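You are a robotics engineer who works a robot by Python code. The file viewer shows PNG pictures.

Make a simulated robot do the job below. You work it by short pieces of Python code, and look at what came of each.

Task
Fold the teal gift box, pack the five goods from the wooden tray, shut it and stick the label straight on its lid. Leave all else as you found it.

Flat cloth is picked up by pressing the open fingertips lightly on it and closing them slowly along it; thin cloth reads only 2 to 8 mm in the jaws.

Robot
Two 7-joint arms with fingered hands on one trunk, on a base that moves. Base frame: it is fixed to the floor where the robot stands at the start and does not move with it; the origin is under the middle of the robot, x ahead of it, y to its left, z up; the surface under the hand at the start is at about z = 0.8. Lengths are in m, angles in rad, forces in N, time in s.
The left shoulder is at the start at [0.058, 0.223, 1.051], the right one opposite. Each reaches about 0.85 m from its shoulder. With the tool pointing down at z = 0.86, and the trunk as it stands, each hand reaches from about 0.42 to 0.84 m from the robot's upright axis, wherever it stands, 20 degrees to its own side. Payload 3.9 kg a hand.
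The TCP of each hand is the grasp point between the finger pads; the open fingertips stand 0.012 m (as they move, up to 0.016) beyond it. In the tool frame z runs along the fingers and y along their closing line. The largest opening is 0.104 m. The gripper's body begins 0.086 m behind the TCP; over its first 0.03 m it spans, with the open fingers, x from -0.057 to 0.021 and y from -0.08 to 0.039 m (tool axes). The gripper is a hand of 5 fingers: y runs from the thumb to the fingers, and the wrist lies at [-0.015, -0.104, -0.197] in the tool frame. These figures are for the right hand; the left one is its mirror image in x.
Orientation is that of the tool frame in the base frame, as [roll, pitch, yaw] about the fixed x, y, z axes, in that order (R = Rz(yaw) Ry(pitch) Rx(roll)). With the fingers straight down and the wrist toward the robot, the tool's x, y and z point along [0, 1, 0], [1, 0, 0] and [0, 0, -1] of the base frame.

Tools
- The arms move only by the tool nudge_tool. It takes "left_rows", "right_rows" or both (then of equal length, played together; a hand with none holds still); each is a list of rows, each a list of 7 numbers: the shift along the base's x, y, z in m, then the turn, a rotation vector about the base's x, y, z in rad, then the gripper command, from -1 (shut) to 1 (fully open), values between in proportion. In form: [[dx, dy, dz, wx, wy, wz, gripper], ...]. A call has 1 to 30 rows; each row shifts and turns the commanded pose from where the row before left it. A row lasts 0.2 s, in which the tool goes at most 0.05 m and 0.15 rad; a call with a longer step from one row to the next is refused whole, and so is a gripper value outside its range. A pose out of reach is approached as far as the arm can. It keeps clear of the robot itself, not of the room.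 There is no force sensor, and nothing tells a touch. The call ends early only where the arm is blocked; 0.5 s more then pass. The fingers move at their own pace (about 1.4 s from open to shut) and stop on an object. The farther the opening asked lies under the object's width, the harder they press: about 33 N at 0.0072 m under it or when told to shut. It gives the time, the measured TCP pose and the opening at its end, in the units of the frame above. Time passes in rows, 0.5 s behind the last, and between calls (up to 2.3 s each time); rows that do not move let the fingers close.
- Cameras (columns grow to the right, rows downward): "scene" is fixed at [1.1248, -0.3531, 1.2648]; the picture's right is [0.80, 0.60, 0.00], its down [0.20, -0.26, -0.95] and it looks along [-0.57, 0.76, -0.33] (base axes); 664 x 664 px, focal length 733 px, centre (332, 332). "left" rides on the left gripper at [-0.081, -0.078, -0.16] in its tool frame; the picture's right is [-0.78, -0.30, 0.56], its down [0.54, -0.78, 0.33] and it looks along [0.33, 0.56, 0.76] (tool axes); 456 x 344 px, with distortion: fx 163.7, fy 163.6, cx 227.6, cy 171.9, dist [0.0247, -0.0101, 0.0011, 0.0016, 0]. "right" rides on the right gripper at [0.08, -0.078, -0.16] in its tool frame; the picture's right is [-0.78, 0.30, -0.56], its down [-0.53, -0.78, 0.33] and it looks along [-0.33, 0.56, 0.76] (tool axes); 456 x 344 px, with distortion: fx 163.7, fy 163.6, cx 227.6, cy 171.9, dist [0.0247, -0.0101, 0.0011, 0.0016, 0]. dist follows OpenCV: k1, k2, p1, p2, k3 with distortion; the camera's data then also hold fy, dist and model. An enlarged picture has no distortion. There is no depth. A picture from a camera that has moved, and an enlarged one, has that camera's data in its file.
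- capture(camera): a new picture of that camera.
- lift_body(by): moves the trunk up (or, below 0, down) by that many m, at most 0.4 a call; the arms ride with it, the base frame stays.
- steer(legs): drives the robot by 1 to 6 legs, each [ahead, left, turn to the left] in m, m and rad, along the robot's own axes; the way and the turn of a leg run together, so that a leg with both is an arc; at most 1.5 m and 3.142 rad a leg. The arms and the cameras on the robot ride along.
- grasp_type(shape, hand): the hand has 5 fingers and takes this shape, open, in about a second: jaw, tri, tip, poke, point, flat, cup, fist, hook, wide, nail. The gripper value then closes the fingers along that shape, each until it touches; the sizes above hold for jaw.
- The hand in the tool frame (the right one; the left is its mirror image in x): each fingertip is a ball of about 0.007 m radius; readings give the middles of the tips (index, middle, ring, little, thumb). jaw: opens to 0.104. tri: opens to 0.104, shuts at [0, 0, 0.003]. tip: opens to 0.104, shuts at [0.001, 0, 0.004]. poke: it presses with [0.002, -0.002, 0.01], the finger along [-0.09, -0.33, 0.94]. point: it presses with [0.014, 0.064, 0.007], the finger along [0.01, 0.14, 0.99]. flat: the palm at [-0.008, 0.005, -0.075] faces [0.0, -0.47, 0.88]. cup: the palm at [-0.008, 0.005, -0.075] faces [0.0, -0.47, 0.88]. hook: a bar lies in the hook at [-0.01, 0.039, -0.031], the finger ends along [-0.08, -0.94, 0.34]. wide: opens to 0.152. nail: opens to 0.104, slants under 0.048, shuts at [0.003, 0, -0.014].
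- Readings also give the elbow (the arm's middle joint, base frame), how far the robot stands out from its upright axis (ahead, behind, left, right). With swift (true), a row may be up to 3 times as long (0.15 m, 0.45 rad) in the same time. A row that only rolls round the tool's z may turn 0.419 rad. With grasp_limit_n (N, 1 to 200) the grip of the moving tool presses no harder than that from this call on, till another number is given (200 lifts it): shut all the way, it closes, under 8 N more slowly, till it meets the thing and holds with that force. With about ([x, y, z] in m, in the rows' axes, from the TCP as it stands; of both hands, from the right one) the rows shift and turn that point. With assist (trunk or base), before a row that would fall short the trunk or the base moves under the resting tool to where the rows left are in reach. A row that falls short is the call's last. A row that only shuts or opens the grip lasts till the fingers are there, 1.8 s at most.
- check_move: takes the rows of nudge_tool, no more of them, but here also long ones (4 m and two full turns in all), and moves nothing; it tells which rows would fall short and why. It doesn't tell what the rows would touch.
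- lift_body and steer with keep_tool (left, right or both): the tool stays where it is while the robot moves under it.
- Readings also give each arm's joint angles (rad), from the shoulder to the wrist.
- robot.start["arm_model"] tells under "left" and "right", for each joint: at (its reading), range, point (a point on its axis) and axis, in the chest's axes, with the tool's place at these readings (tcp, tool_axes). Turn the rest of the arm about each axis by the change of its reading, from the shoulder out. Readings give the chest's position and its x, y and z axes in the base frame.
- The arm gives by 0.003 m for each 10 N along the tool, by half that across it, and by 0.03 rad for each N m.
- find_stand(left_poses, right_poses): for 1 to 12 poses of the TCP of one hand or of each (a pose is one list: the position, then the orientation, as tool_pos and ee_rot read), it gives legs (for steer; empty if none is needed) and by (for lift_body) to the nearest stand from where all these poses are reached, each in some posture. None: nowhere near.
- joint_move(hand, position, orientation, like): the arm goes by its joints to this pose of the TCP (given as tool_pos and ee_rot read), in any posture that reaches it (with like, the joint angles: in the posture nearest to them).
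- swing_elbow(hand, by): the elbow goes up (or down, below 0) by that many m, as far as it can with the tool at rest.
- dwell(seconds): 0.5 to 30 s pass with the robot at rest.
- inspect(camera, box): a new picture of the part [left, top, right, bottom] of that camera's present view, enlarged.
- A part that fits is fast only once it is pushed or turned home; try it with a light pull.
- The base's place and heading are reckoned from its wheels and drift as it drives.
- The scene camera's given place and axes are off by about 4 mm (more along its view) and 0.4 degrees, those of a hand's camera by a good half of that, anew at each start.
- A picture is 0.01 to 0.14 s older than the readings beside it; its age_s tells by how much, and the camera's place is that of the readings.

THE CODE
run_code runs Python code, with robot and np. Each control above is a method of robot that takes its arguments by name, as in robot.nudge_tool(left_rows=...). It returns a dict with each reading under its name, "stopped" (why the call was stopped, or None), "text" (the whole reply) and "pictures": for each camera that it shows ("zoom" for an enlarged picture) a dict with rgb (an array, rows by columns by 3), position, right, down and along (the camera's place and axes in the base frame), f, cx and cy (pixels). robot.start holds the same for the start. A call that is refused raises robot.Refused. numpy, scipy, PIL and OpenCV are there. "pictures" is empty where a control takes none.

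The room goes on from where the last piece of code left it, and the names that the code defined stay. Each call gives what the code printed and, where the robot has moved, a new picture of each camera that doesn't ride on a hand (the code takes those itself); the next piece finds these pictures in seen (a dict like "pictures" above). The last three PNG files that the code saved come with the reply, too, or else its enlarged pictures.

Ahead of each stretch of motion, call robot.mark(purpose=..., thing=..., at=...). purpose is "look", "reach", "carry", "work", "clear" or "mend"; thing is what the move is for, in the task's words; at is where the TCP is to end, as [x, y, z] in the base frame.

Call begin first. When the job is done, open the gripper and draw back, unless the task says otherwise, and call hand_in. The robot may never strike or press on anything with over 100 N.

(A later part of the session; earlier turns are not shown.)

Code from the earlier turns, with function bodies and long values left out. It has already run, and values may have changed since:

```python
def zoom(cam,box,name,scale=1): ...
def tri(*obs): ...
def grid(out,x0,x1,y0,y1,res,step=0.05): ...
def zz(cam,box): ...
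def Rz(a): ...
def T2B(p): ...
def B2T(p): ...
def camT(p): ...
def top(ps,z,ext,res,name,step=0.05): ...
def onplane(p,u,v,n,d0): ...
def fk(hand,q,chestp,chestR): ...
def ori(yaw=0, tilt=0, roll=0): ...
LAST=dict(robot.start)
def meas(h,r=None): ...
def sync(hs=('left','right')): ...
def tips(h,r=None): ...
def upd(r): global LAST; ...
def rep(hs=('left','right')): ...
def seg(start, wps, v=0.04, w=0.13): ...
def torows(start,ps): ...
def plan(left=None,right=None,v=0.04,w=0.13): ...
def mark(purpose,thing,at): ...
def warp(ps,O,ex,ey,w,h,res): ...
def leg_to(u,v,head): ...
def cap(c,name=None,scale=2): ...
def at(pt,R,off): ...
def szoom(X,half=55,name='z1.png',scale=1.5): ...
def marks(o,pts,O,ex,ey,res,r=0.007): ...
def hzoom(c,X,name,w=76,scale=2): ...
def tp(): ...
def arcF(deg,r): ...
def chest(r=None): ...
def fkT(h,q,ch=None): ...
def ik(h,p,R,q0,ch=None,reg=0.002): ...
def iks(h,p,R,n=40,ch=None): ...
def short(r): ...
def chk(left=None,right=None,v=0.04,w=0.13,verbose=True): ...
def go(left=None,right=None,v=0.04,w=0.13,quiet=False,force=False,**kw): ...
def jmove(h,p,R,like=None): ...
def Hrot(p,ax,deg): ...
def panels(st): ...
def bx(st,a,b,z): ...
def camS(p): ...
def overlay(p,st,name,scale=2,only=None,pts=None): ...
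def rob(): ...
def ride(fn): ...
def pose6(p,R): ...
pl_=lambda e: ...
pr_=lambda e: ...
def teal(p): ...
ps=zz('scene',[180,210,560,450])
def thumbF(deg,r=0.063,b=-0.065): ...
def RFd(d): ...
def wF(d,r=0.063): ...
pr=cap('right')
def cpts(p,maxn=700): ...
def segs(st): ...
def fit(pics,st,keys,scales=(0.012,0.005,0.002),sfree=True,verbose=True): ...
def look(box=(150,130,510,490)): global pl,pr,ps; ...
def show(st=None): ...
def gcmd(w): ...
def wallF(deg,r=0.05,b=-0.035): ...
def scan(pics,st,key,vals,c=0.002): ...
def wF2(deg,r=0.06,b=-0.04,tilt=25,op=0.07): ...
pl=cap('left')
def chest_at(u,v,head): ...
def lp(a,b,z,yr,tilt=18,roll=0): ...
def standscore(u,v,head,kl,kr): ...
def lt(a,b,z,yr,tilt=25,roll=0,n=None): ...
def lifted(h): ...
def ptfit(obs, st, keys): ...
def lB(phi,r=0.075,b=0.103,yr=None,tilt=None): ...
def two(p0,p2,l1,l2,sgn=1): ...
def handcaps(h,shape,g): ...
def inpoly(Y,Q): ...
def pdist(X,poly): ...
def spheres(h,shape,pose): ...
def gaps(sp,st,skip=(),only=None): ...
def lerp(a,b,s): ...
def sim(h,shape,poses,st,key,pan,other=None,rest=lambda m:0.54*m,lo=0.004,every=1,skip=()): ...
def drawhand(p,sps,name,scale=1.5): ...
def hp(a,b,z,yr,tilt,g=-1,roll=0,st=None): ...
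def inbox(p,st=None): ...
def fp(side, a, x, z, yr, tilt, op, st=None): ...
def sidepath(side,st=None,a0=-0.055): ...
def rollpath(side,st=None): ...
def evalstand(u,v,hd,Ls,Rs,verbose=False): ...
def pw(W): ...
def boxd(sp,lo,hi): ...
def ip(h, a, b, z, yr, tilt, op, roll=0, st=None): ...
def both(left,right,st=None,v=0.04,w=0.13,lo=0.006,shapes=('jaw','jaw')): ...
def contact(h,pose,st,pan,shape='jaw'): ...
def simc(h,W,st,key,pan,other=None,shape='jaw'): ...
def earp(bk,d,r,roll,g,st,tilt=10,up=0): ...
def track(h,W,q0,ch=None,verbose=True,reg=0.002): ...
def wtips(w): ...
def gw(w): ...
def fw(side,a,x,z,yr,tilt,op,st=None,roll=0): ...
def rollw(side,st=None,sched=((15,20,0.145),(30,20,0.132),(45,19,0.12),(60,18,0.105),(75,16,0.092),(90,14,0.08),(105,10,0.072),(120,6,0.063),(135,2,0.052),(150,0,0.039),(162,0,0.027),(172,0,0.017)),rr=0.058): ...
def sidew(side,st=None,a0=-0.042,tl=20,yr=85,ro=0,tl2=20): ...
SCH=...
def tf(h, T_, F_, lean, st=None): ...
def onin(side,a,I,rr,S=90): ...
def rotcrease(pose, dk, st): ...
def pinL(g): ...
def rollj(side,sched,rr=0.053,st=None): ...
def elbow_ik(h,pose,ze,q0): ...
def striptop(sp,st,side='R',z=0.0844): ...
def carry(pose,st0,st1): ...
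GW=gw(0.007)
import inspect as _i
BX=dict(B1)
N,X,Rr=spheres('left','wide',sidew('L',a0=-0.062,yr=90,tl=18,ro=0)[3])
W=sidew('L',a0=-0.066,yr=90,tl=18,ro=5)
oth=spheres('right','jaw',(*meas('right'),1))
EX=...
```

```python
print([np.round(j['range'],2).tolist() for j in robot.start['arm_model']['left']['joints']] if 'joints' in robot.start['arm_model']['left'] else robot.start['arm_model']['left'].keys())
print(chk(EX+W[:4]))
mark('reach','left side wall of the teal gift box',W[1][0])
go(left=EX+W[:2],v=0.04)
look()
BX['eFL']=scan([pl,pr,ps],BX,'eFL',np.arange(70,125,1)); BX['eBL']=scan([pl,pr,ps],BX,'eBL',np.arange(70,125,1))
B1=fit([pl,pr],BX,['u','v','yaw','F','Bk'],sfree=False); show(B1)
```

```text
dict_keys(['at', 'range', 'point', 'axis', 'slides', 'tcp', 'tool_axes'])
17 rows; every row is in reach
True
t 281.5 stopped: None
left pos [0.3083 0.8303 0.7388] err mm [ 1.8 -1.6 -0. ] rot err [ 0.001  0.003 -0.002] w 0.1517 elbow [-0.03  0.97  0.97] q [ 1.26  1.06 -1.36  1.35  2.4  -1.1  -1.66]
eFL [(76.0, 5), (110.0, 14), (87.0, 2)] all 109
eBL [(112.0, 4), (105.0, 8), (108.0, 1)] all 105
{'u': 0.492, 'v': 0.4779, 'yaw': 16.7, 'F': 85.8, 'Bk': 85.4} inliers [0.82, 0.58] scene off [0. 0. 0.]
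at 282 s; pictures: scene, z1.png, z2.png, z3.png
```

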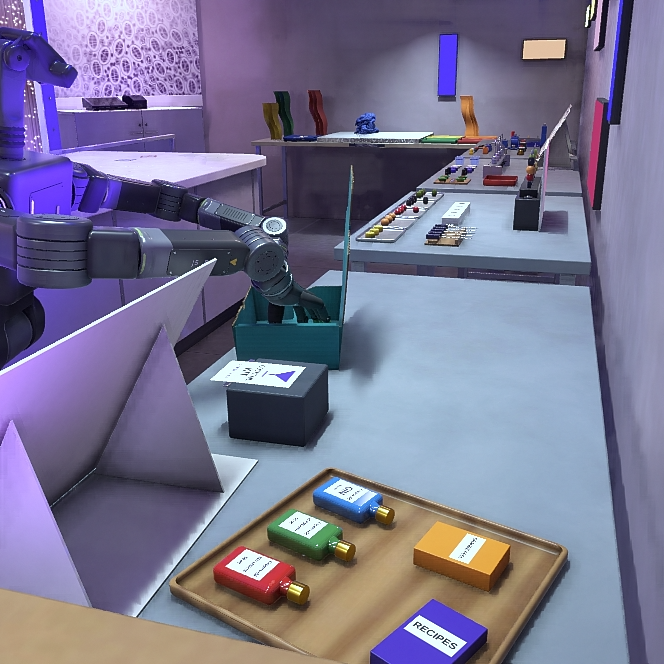

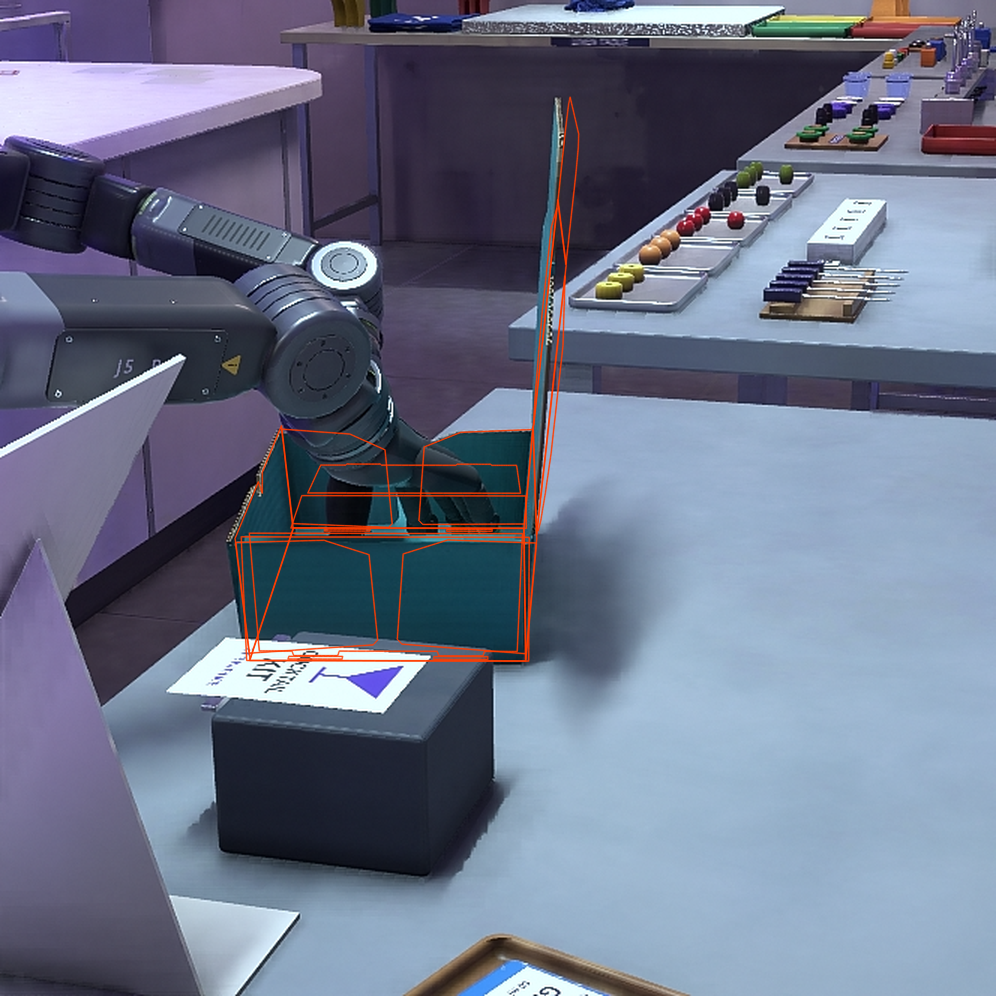

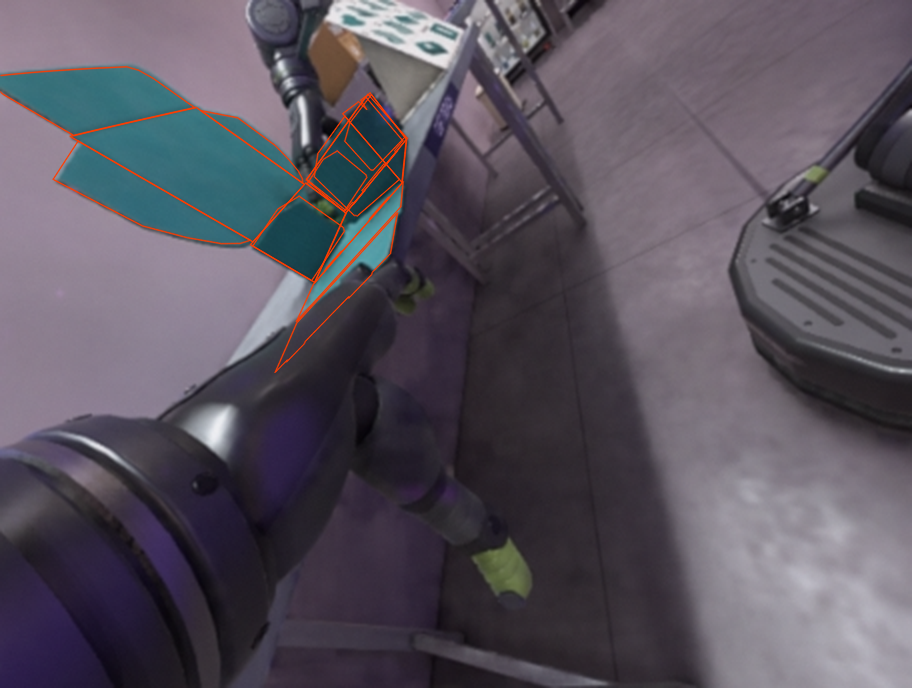

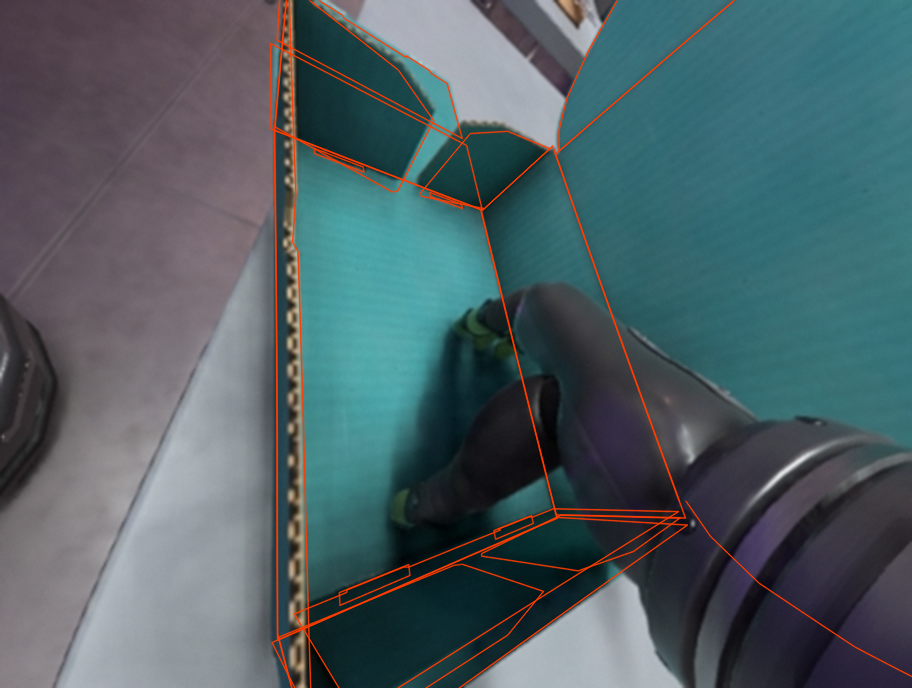

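```python
BX.update(u=B1['u'],v=B1['v'],yaw=B1['yaw'],F=85,Bk=85.5,eFL=98,eBL=97)
z=hzoom('right',bx(BX,0.0,0.12,0.83),'z1.png',130)
overlay(z,BX,'z2.png',2)
z=hzoom('left',bx(BX,0.0,0.12,0.83),'z0.png',130)
overlay(z,BX,'z3.png',2)
```

```text
at 285 s; pictures: z2.png, z0.png, z3.png
```

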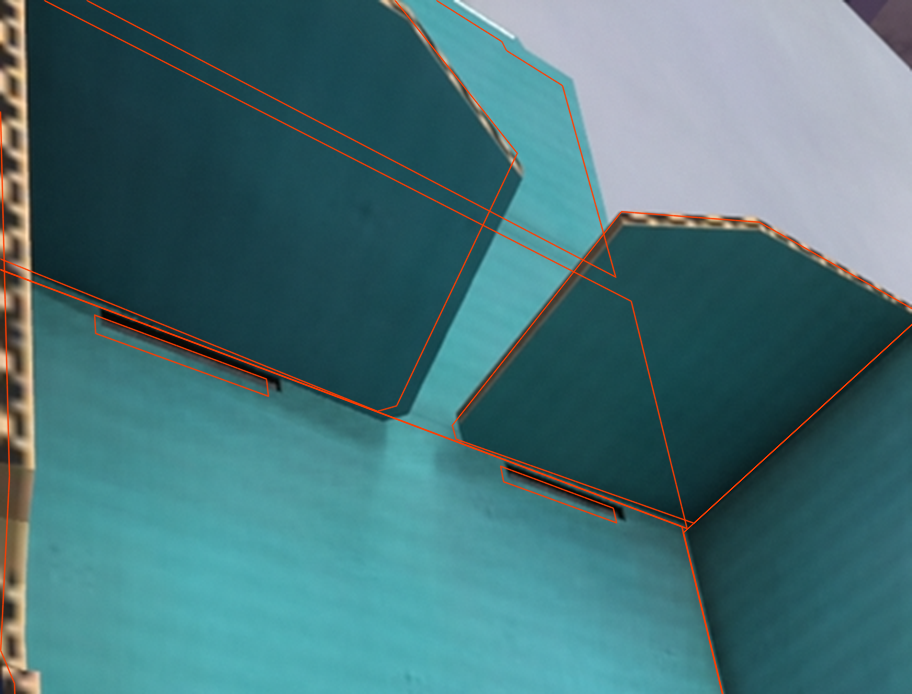

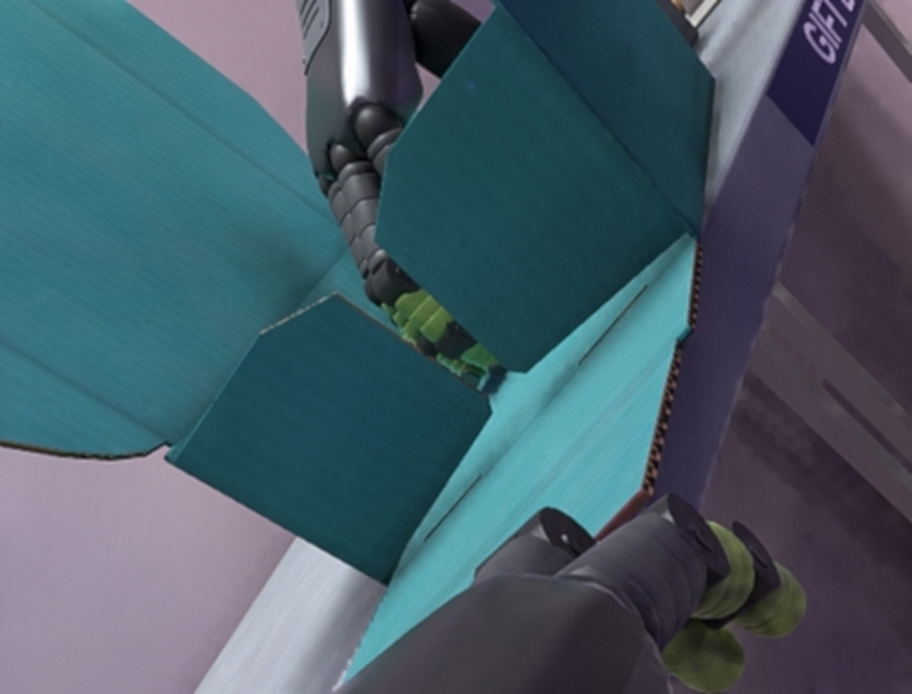

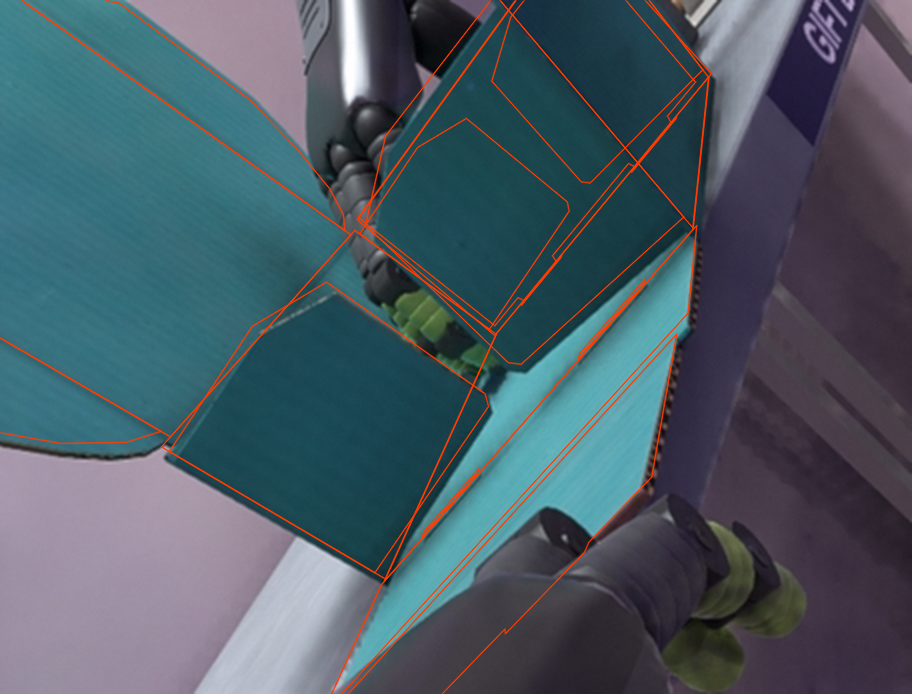

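```python
BX.update(eFL=98,eBL=98)
W=sidew('L',a0=-0.066,yr=90,tl=18,ro=5)
mark('work','left side wall of the teal gift box',W[-1][0])
go(left=W[2:],v=0.032)
rep(['right'])
look()
BX['SL']=scan([pl,pr,ps],BX,'SL',np.arange(60,100,1)); BX['IL']=scan([pl,pr,ps],BX,'IL',np.arange(-10,40,1))
B1=fit([pl,pr],BX,['u','v','yaw','SL','IL'],sfree=False); show(B1)
```

```text
t 289.0 stopped: None
left pos [0.419  0.6762 0.9005] err mm [-0.4 -1.4 -1.4] rot err [-0.001 -0.002 -0.005] w 0.152 elbow [0.09 0.92 1.03] q [ 1.63  0.68 -1.4   1.28  2.33 -1.12 -1.14]
t 289.0 stopped: None
right pos [0.5094 0.4327 0.8138] err mm [ 2.7 -0.4  8.8] rot err [ 0.015 -0.009 -0.005] w 0.0946 elbow [0.3  0.09 1.05] q [ 1.74  0.76 -1.72  1.44  1.89 -0.81 -0.5 ]
SL [(70.0, 19), (99.0, 10), (99.0, 14)] all 99
IL [(4.0, 2), (10.0, 3), (4.0, 6)] all 9
{'u': 0.4915, 'v': 0.4782, 'yaw': 16.8, 'SL': 106.8, 'IL': -6.1} inliers [0.63, 0.6] scene off [0. 0. 0.]
at 290 s; pictures: scene, z1.png, z2.png, z3.png
```

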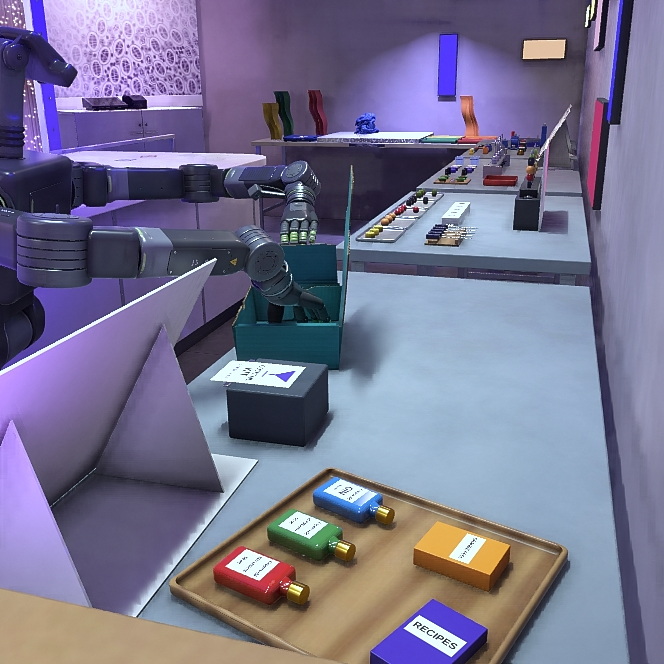

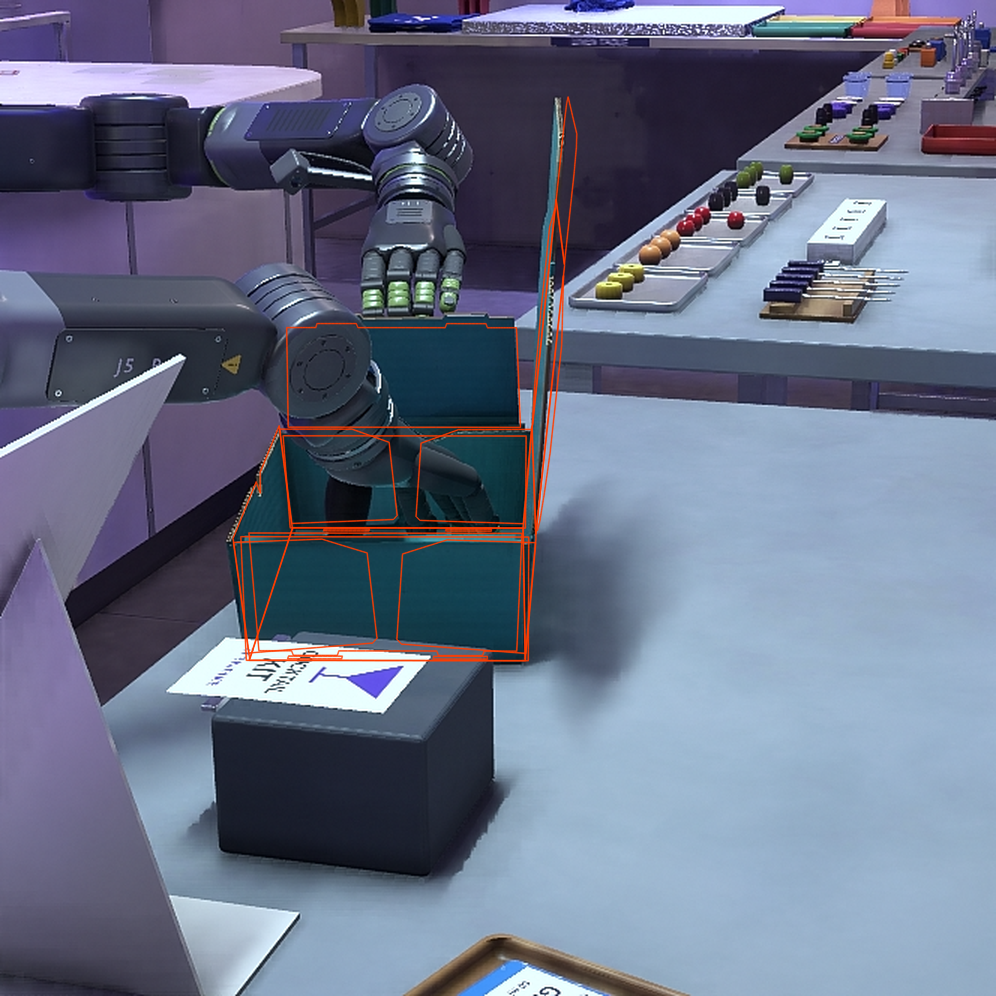

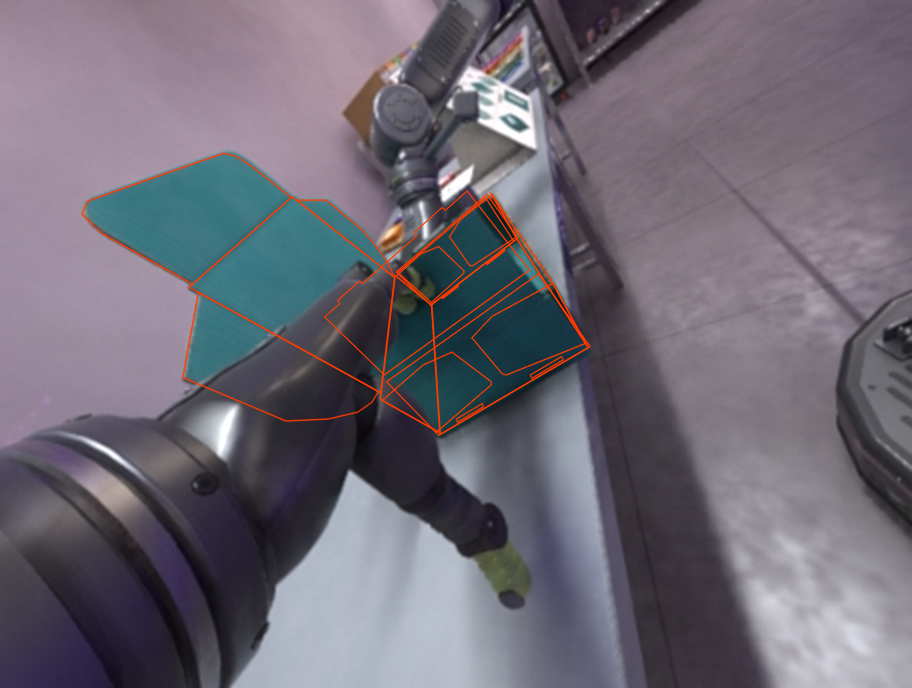

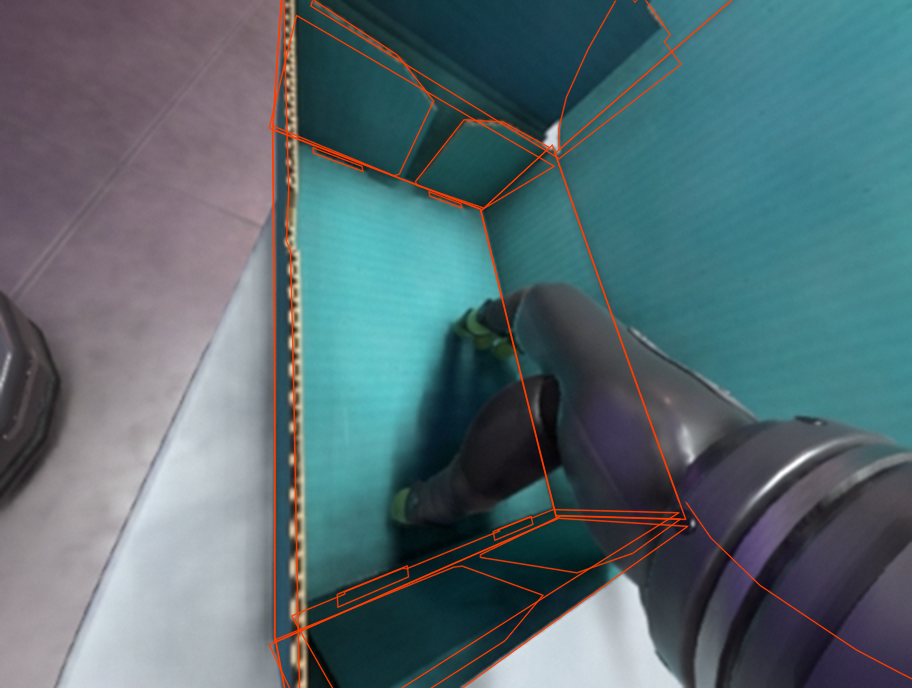

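```python
BX.update(u=0.4917,v=0.478,yaw=16.8,SL=90,IL=0)
RW=rollw('L',sched=SCH,rr=0.055)
oth=spheres('right','jaw',(*meas('right'),1))
for (ps_,tl,op),w_ in zip(SCH,RW):
    st={**BX,'IL':ps_}; sp=spheres('left','wide',w_)
    G_=gaps(sp,st); d=np.linalg.norm(sp[1][:,None]-oth[1],axis=2)-sp[2][:,None]-oth[2]
    gi=gaps(oth,st,only=['inL'])
    tt=sp[1][[n=='tt' for n in sp[0]]][-1]
    print(ps_,{k:(round(v[0]*1000),str(v[1])) for k,v in G_.items() if v[0]<0.012},'hands',round(d.min()*1000),'R-in',round(gi['inL'][0]*1000),'thumb',inbox(tt,BX).round(3))
```

```text
15 {'inL': (0, 't1')} hands 131 R-in 126 thumb [-0.012  0.269  0.893]
30 {'inL': (0, 't1')} hands 115 R-in 110 thumb [-0.011  0.237  0.895]
45 {'inL': (0, 't1')} hands 100 R-in 89 thumb [-0.011  0.205  0.897]
57 {'inL': (0, 't1')} hands 89 R-in 75 thumb [-0.011  0.181  0.895]
68 {'inL': (0, 't1')} hands 79 R-in 64 thumb [-0.011  0.164  0.893]
80 {'inL': (0, 't1')} hands 69 R-in 56 thumb [-0.011  0.151  0.887]
92 {'outL': (5, 'tt'), 'inL': (0, 't1')} hands 63 R-in 47 thumb [-0.011  0.144  0.879]
105 {'outL': (1, 'tt'), 'inL': (0, 't1')} hands 59 R-in 43 thumb [-0.011  0.14   0.87 ]
120 {'earFL': (12, 'tt'), 'outL': (-1, 'tt'), 'inL': (0, 't1')} hands 56 R-in 42 thumb [-0.011  0.138  0.859]
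135 {'earFL': (10, 'tt'), 'outL': (-2, 'tt'), 'inL': (0, 't1')} hands 57 R-in 52 thumb [-0.011  0.137  0.851]
150 {'earFL': (9, 'tt'), 'outL': (-3, 'tt'), 'inL': (0, 't1')} hands 61 R-in 70 thumb [-0.011  0.136  0.841]
162 {'earFL': (9, 'tt'), 'outL': (-4, 'tt'), 'inL': (0, 't1')} hands 66 R-in 85 thumb [-0.011  0.136  0.834]
172 {'earFL': (3, 't0'), 'earBL': (4, 't2'), 'outL': (-4, 'tt'), 'inL': (0, 't1')} hands 71 R-in 99 thumb [-0.011  0.135  0.83 ]
at 290 s; pictures: none, as the robot has not moved
```

```python
mark('work','left side wall of the teal gift box',RW[-1][0])
go(left=RW[:9],v=0.03)
rep(['right'])
look()
show({**BX,'IL':120})
```

```text
t 292.3 stopped: None
left pos [0.4484 0.5748 0.8651] err mm [-2.4 -0.4 -0.3] rot err [0.004 0.001 0.007] w 0.0474 elbow [0.16 0.85 1.05] q [ 1.74  0.38 -1.58  1.22  2.12 -1.02 -0.86]
t 292.3 stopped: None
right pos [0.5098 0.4325 0.8135] err mm [ 3.1 -0.5  8.5] rot err [ 0.015 -0.009 -0.006] w 0.0935 elbow [0.3  0.09 1.05] q [ 1.74  0.76 -1.72  1.44  1.89 -0.81 -0.5 ]
at 293 s; pictures: scene, z1.png, z2.png, z3.png
```

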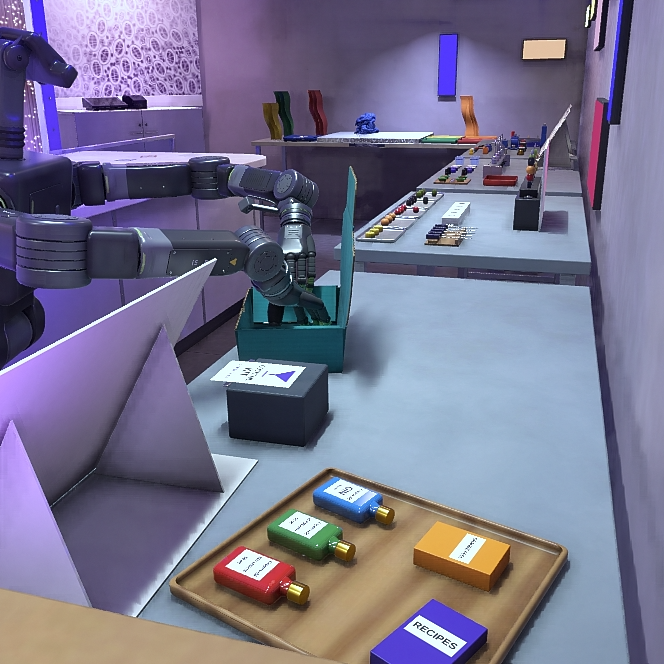

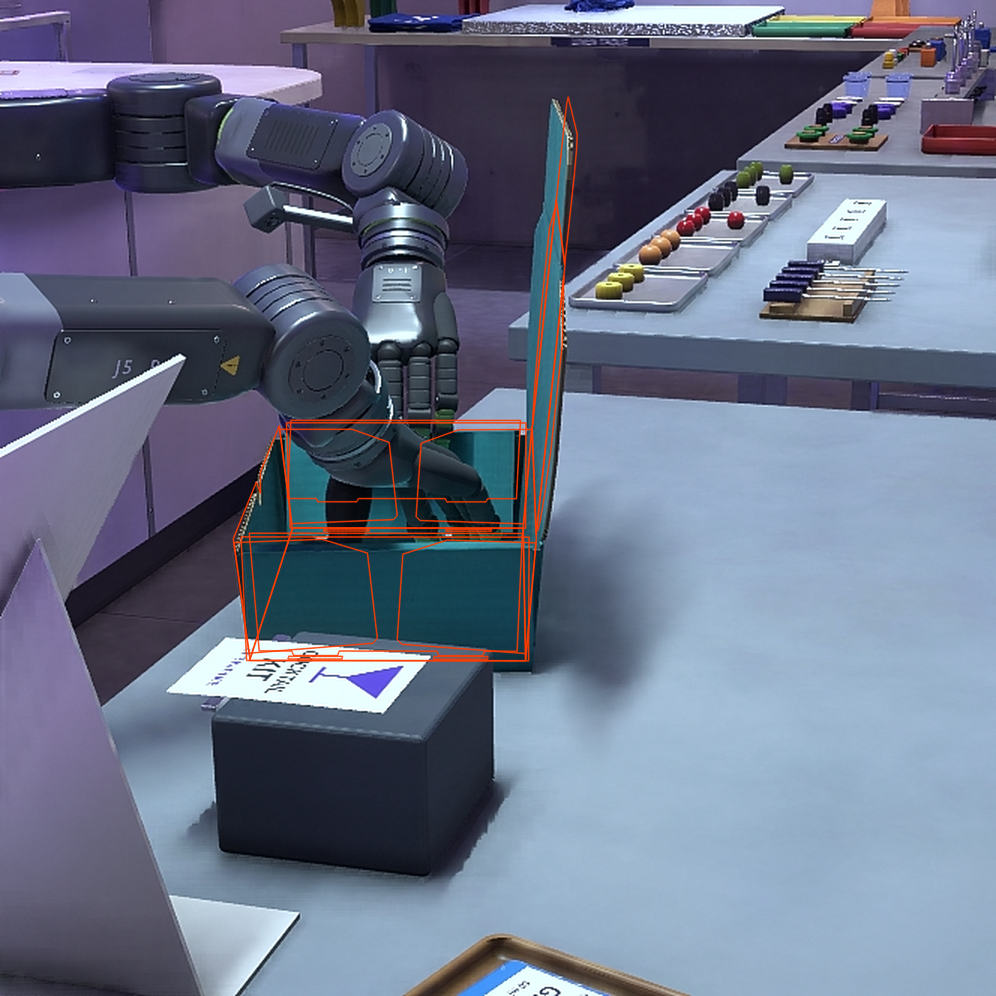

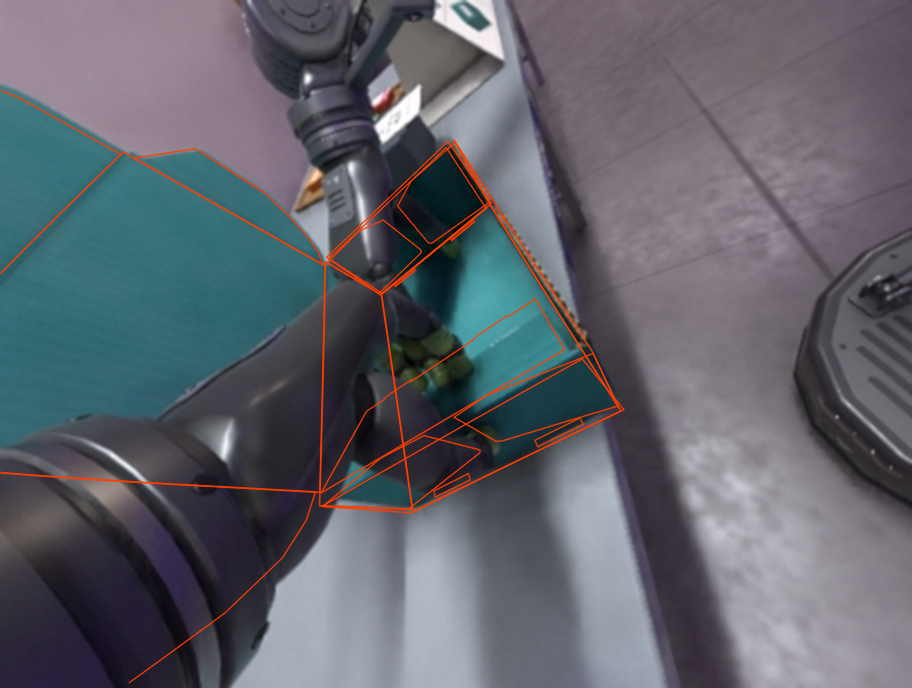

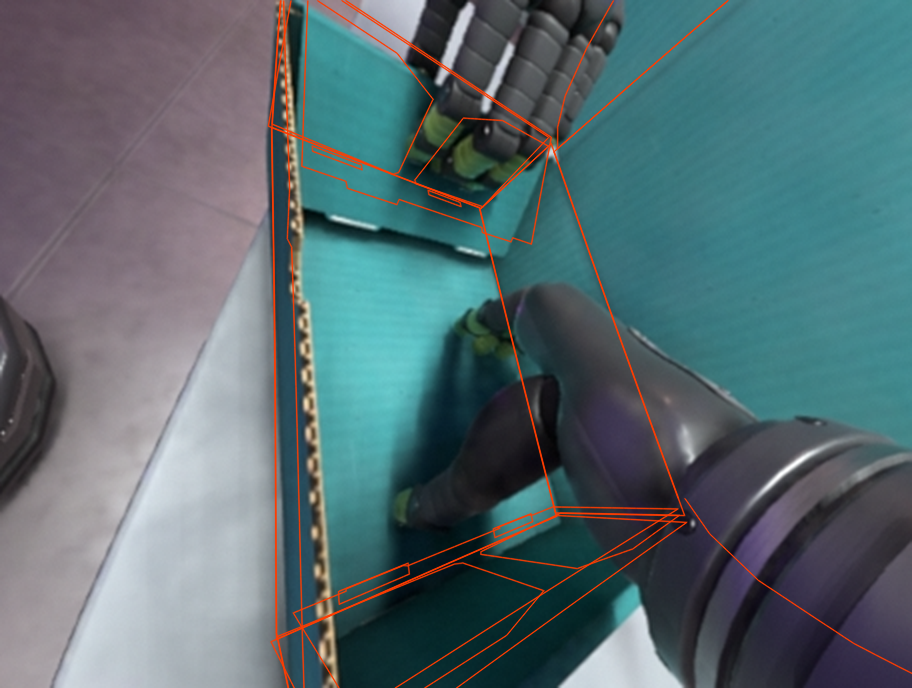

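```python
st={**BX,'IL':145,'v':0.46,'yaw':19}
B1=fit([pl,pr,ps],st,['u','v','yaw'],sfree=False)
B1['IL']=scan([pl,pr,ps],B1,'IL',np.arange(110,180,1)); B1['SL']=scan([pl,pr,ps],B1,'SL',np.arange(65,100,1))
B1=fit([pl,pr],B1,['u','v','yaw','SL','IL'],sfree=False)
show(B1)
print([inbox(t_,B1).round(3) for t_ in tips('left')])
```

```text
{'u': 0.4937, 'v': 0.4723, 'yaw': 17.9} inliers [0.51, 0.42, 0.46] scene off [ 0.1  0.  -0. ]
IL [(139.0, 10), (127.0, 5), (131.0, 9)] all 131
SL [(68.0, 45), (98.0, 30), (65.0, 5)] all 68
{'u': 0.4984, 'v': 0.4657, 'yaw': 17.7, 'SL': 63.1, 'IL': 102.1} inliers [0.5, 0.5] scene off [0. 0. 0.]
[array([-0.021,  0.09 ,  0.864]), array([-0.004,  0.09 ,  0.865]), array([0.013, 0.088, 0.868]), array([0.028, 0.087, 0.88 ]), array([-0.015,  0.152,  0.859])]
at 293 s; pictures: z1.png, z2.png, z3.png
```

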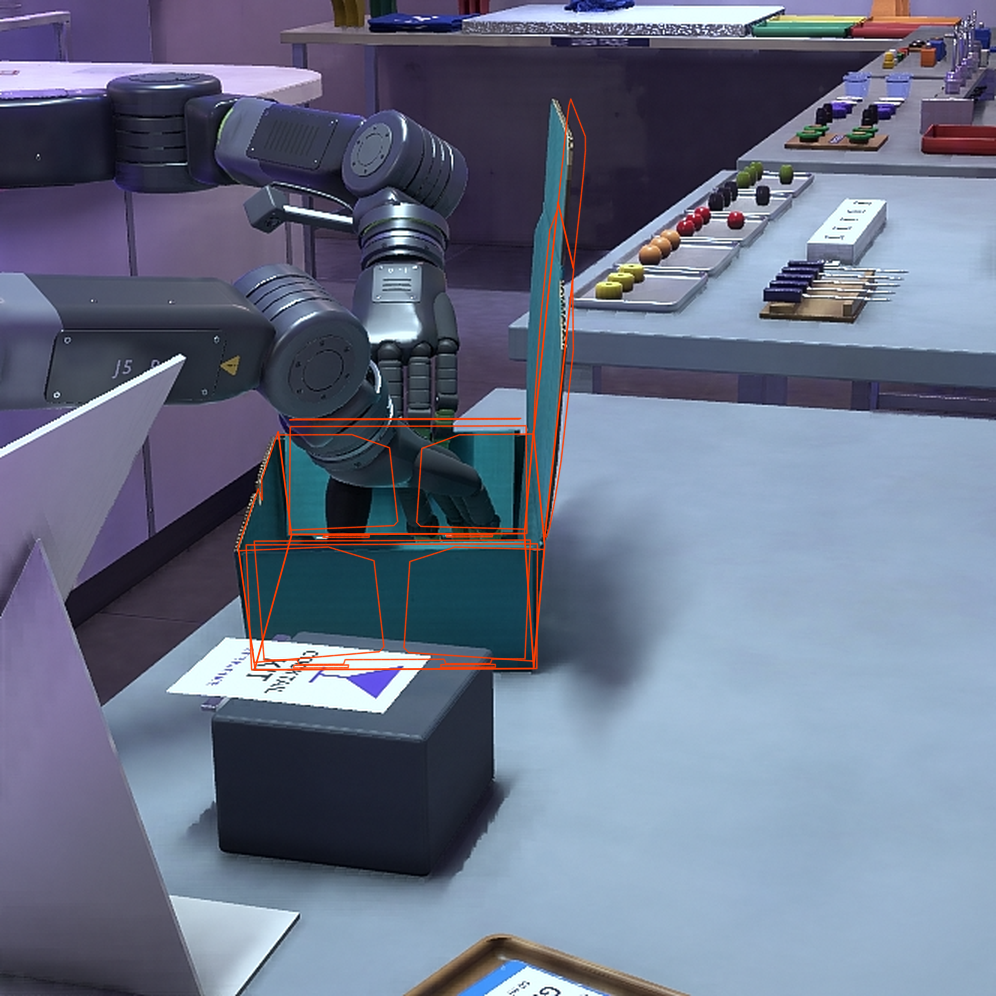

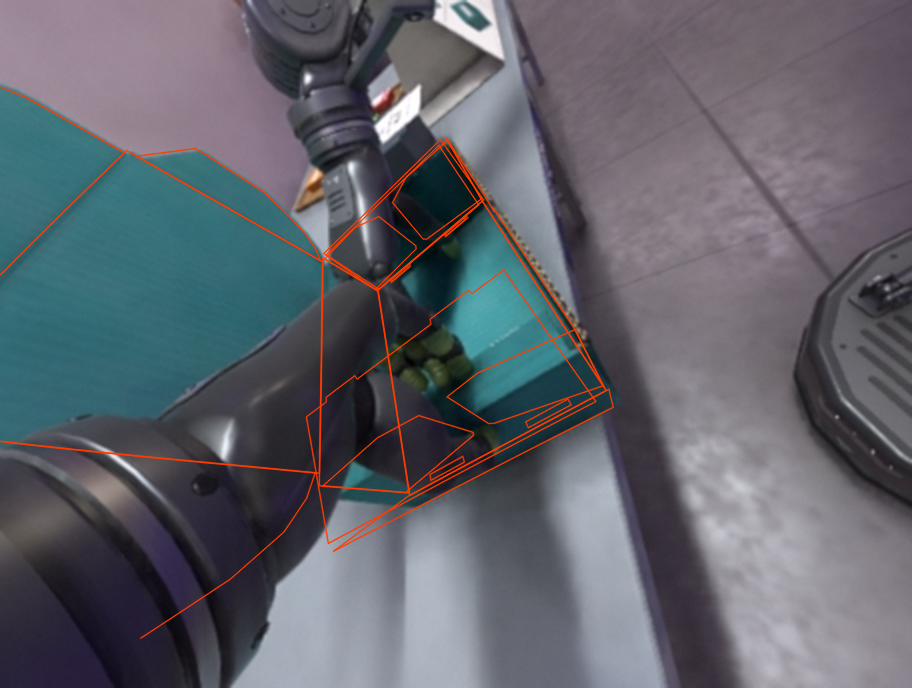

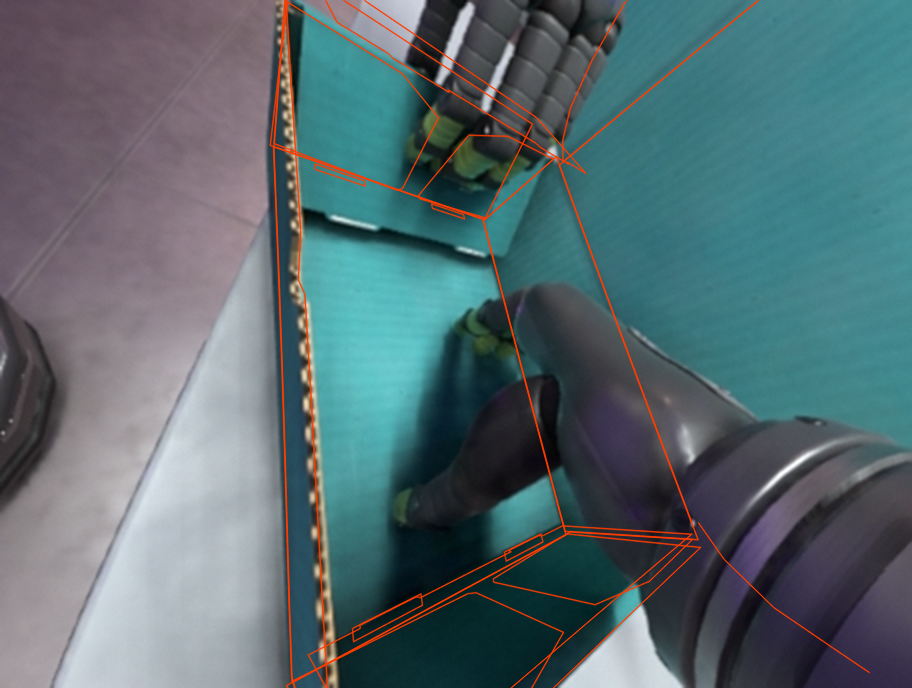

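```python
zr=zoom('right',[120,0,320,151],'z1.png',2)
zl=zoom('left',[140,130,330,273],'z2.png',2)
zs=szoom(bx(BX,0.0,0.10,0.86),60,'z3.png')
```

```text
at 296 s; pictures: z1.png, z2.png, z3.png
```

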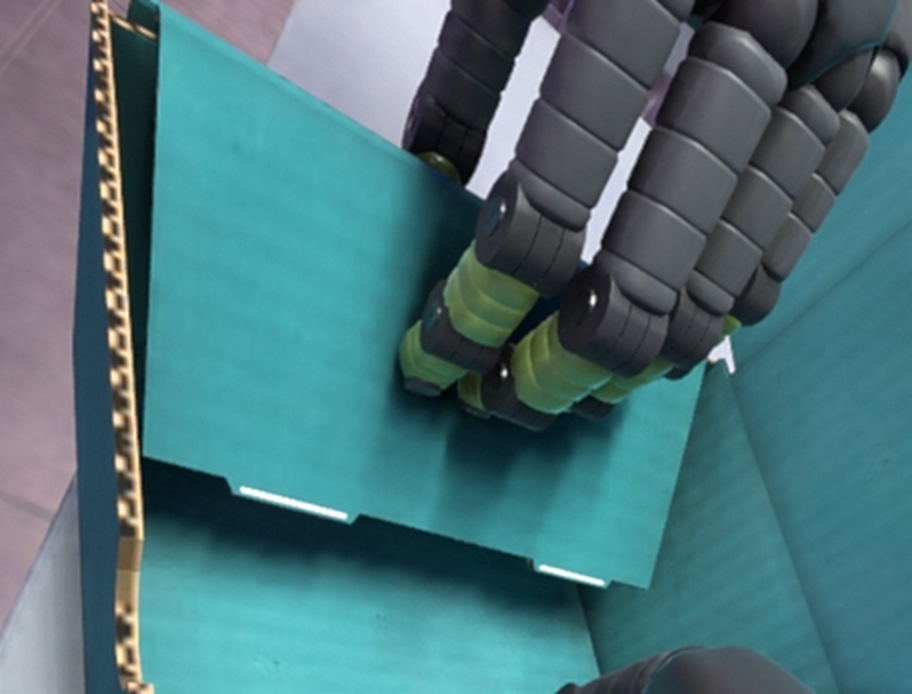

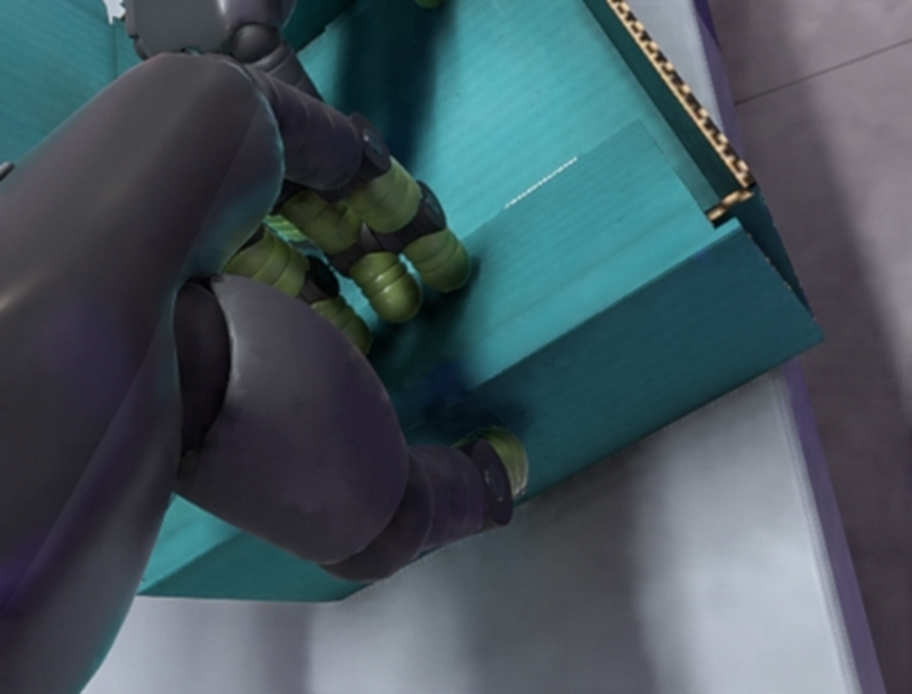

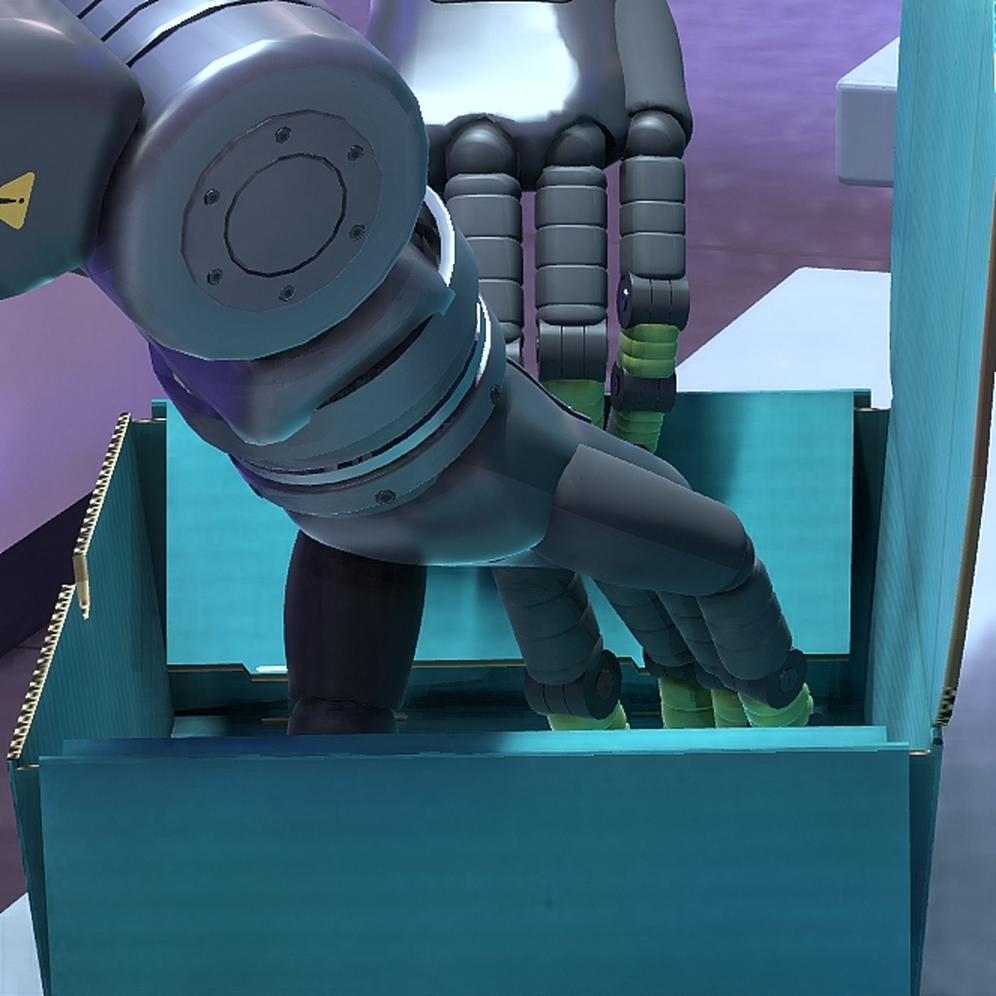

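```python
obs=[(zr,144,458,2,'inL',11),(zr,650,587,2,'inL',2),(zr,160,8,2,'inL',0),(zl,822,341,2,'outL',0),(zl,738,222,2,'outL',3),(zl,338,601,2,'outL',1),(zl,135,596,2,'outL',2),(zl,641,121,2,'inL',11),(zs,167,665,1.5,'inL',11),(zs,849,654,1.5,'inL',2)]
B1=ptfit(obs,{**BX,'IL':130,'SL':85,'v':0.466,'u':0.497,'yaw':19},['u','v','yaw','SL','IL'])
B2=fit([pl,pr,ps],B1,['u','v','yaw'],scales=(0.005,0.002),sfree=False)
show(B1)
print([inbox(t_,B1).round(3) for t_ in tips('left')])
```

```text
{'u': 0.4962, 'v': 0.4689, 'yaw': 18.6, 'SL': 91.7, 'IL': 129.1} res mm [2.  1.4 1.1 2.2 4.5 2.  5.5 0.6 1.6 2.3]
{'u': 0.4934, 'v': 0.4729, 'yaw': 17.9} inliers [0.54, 0.41, 0.49] scene off [ 0.1  0.  -0. ]
[array([-0.018,  0.087,  0.864]), array([-0.001,  0.086,  0.865]), array([0.015, 0.084, 0.868]), array([0.03 , 0.083, 0.88 ]), array([-0.012,  0.148,  0.859])]
at 296 s; pictures: z1.png, z2.png, z3.png
```

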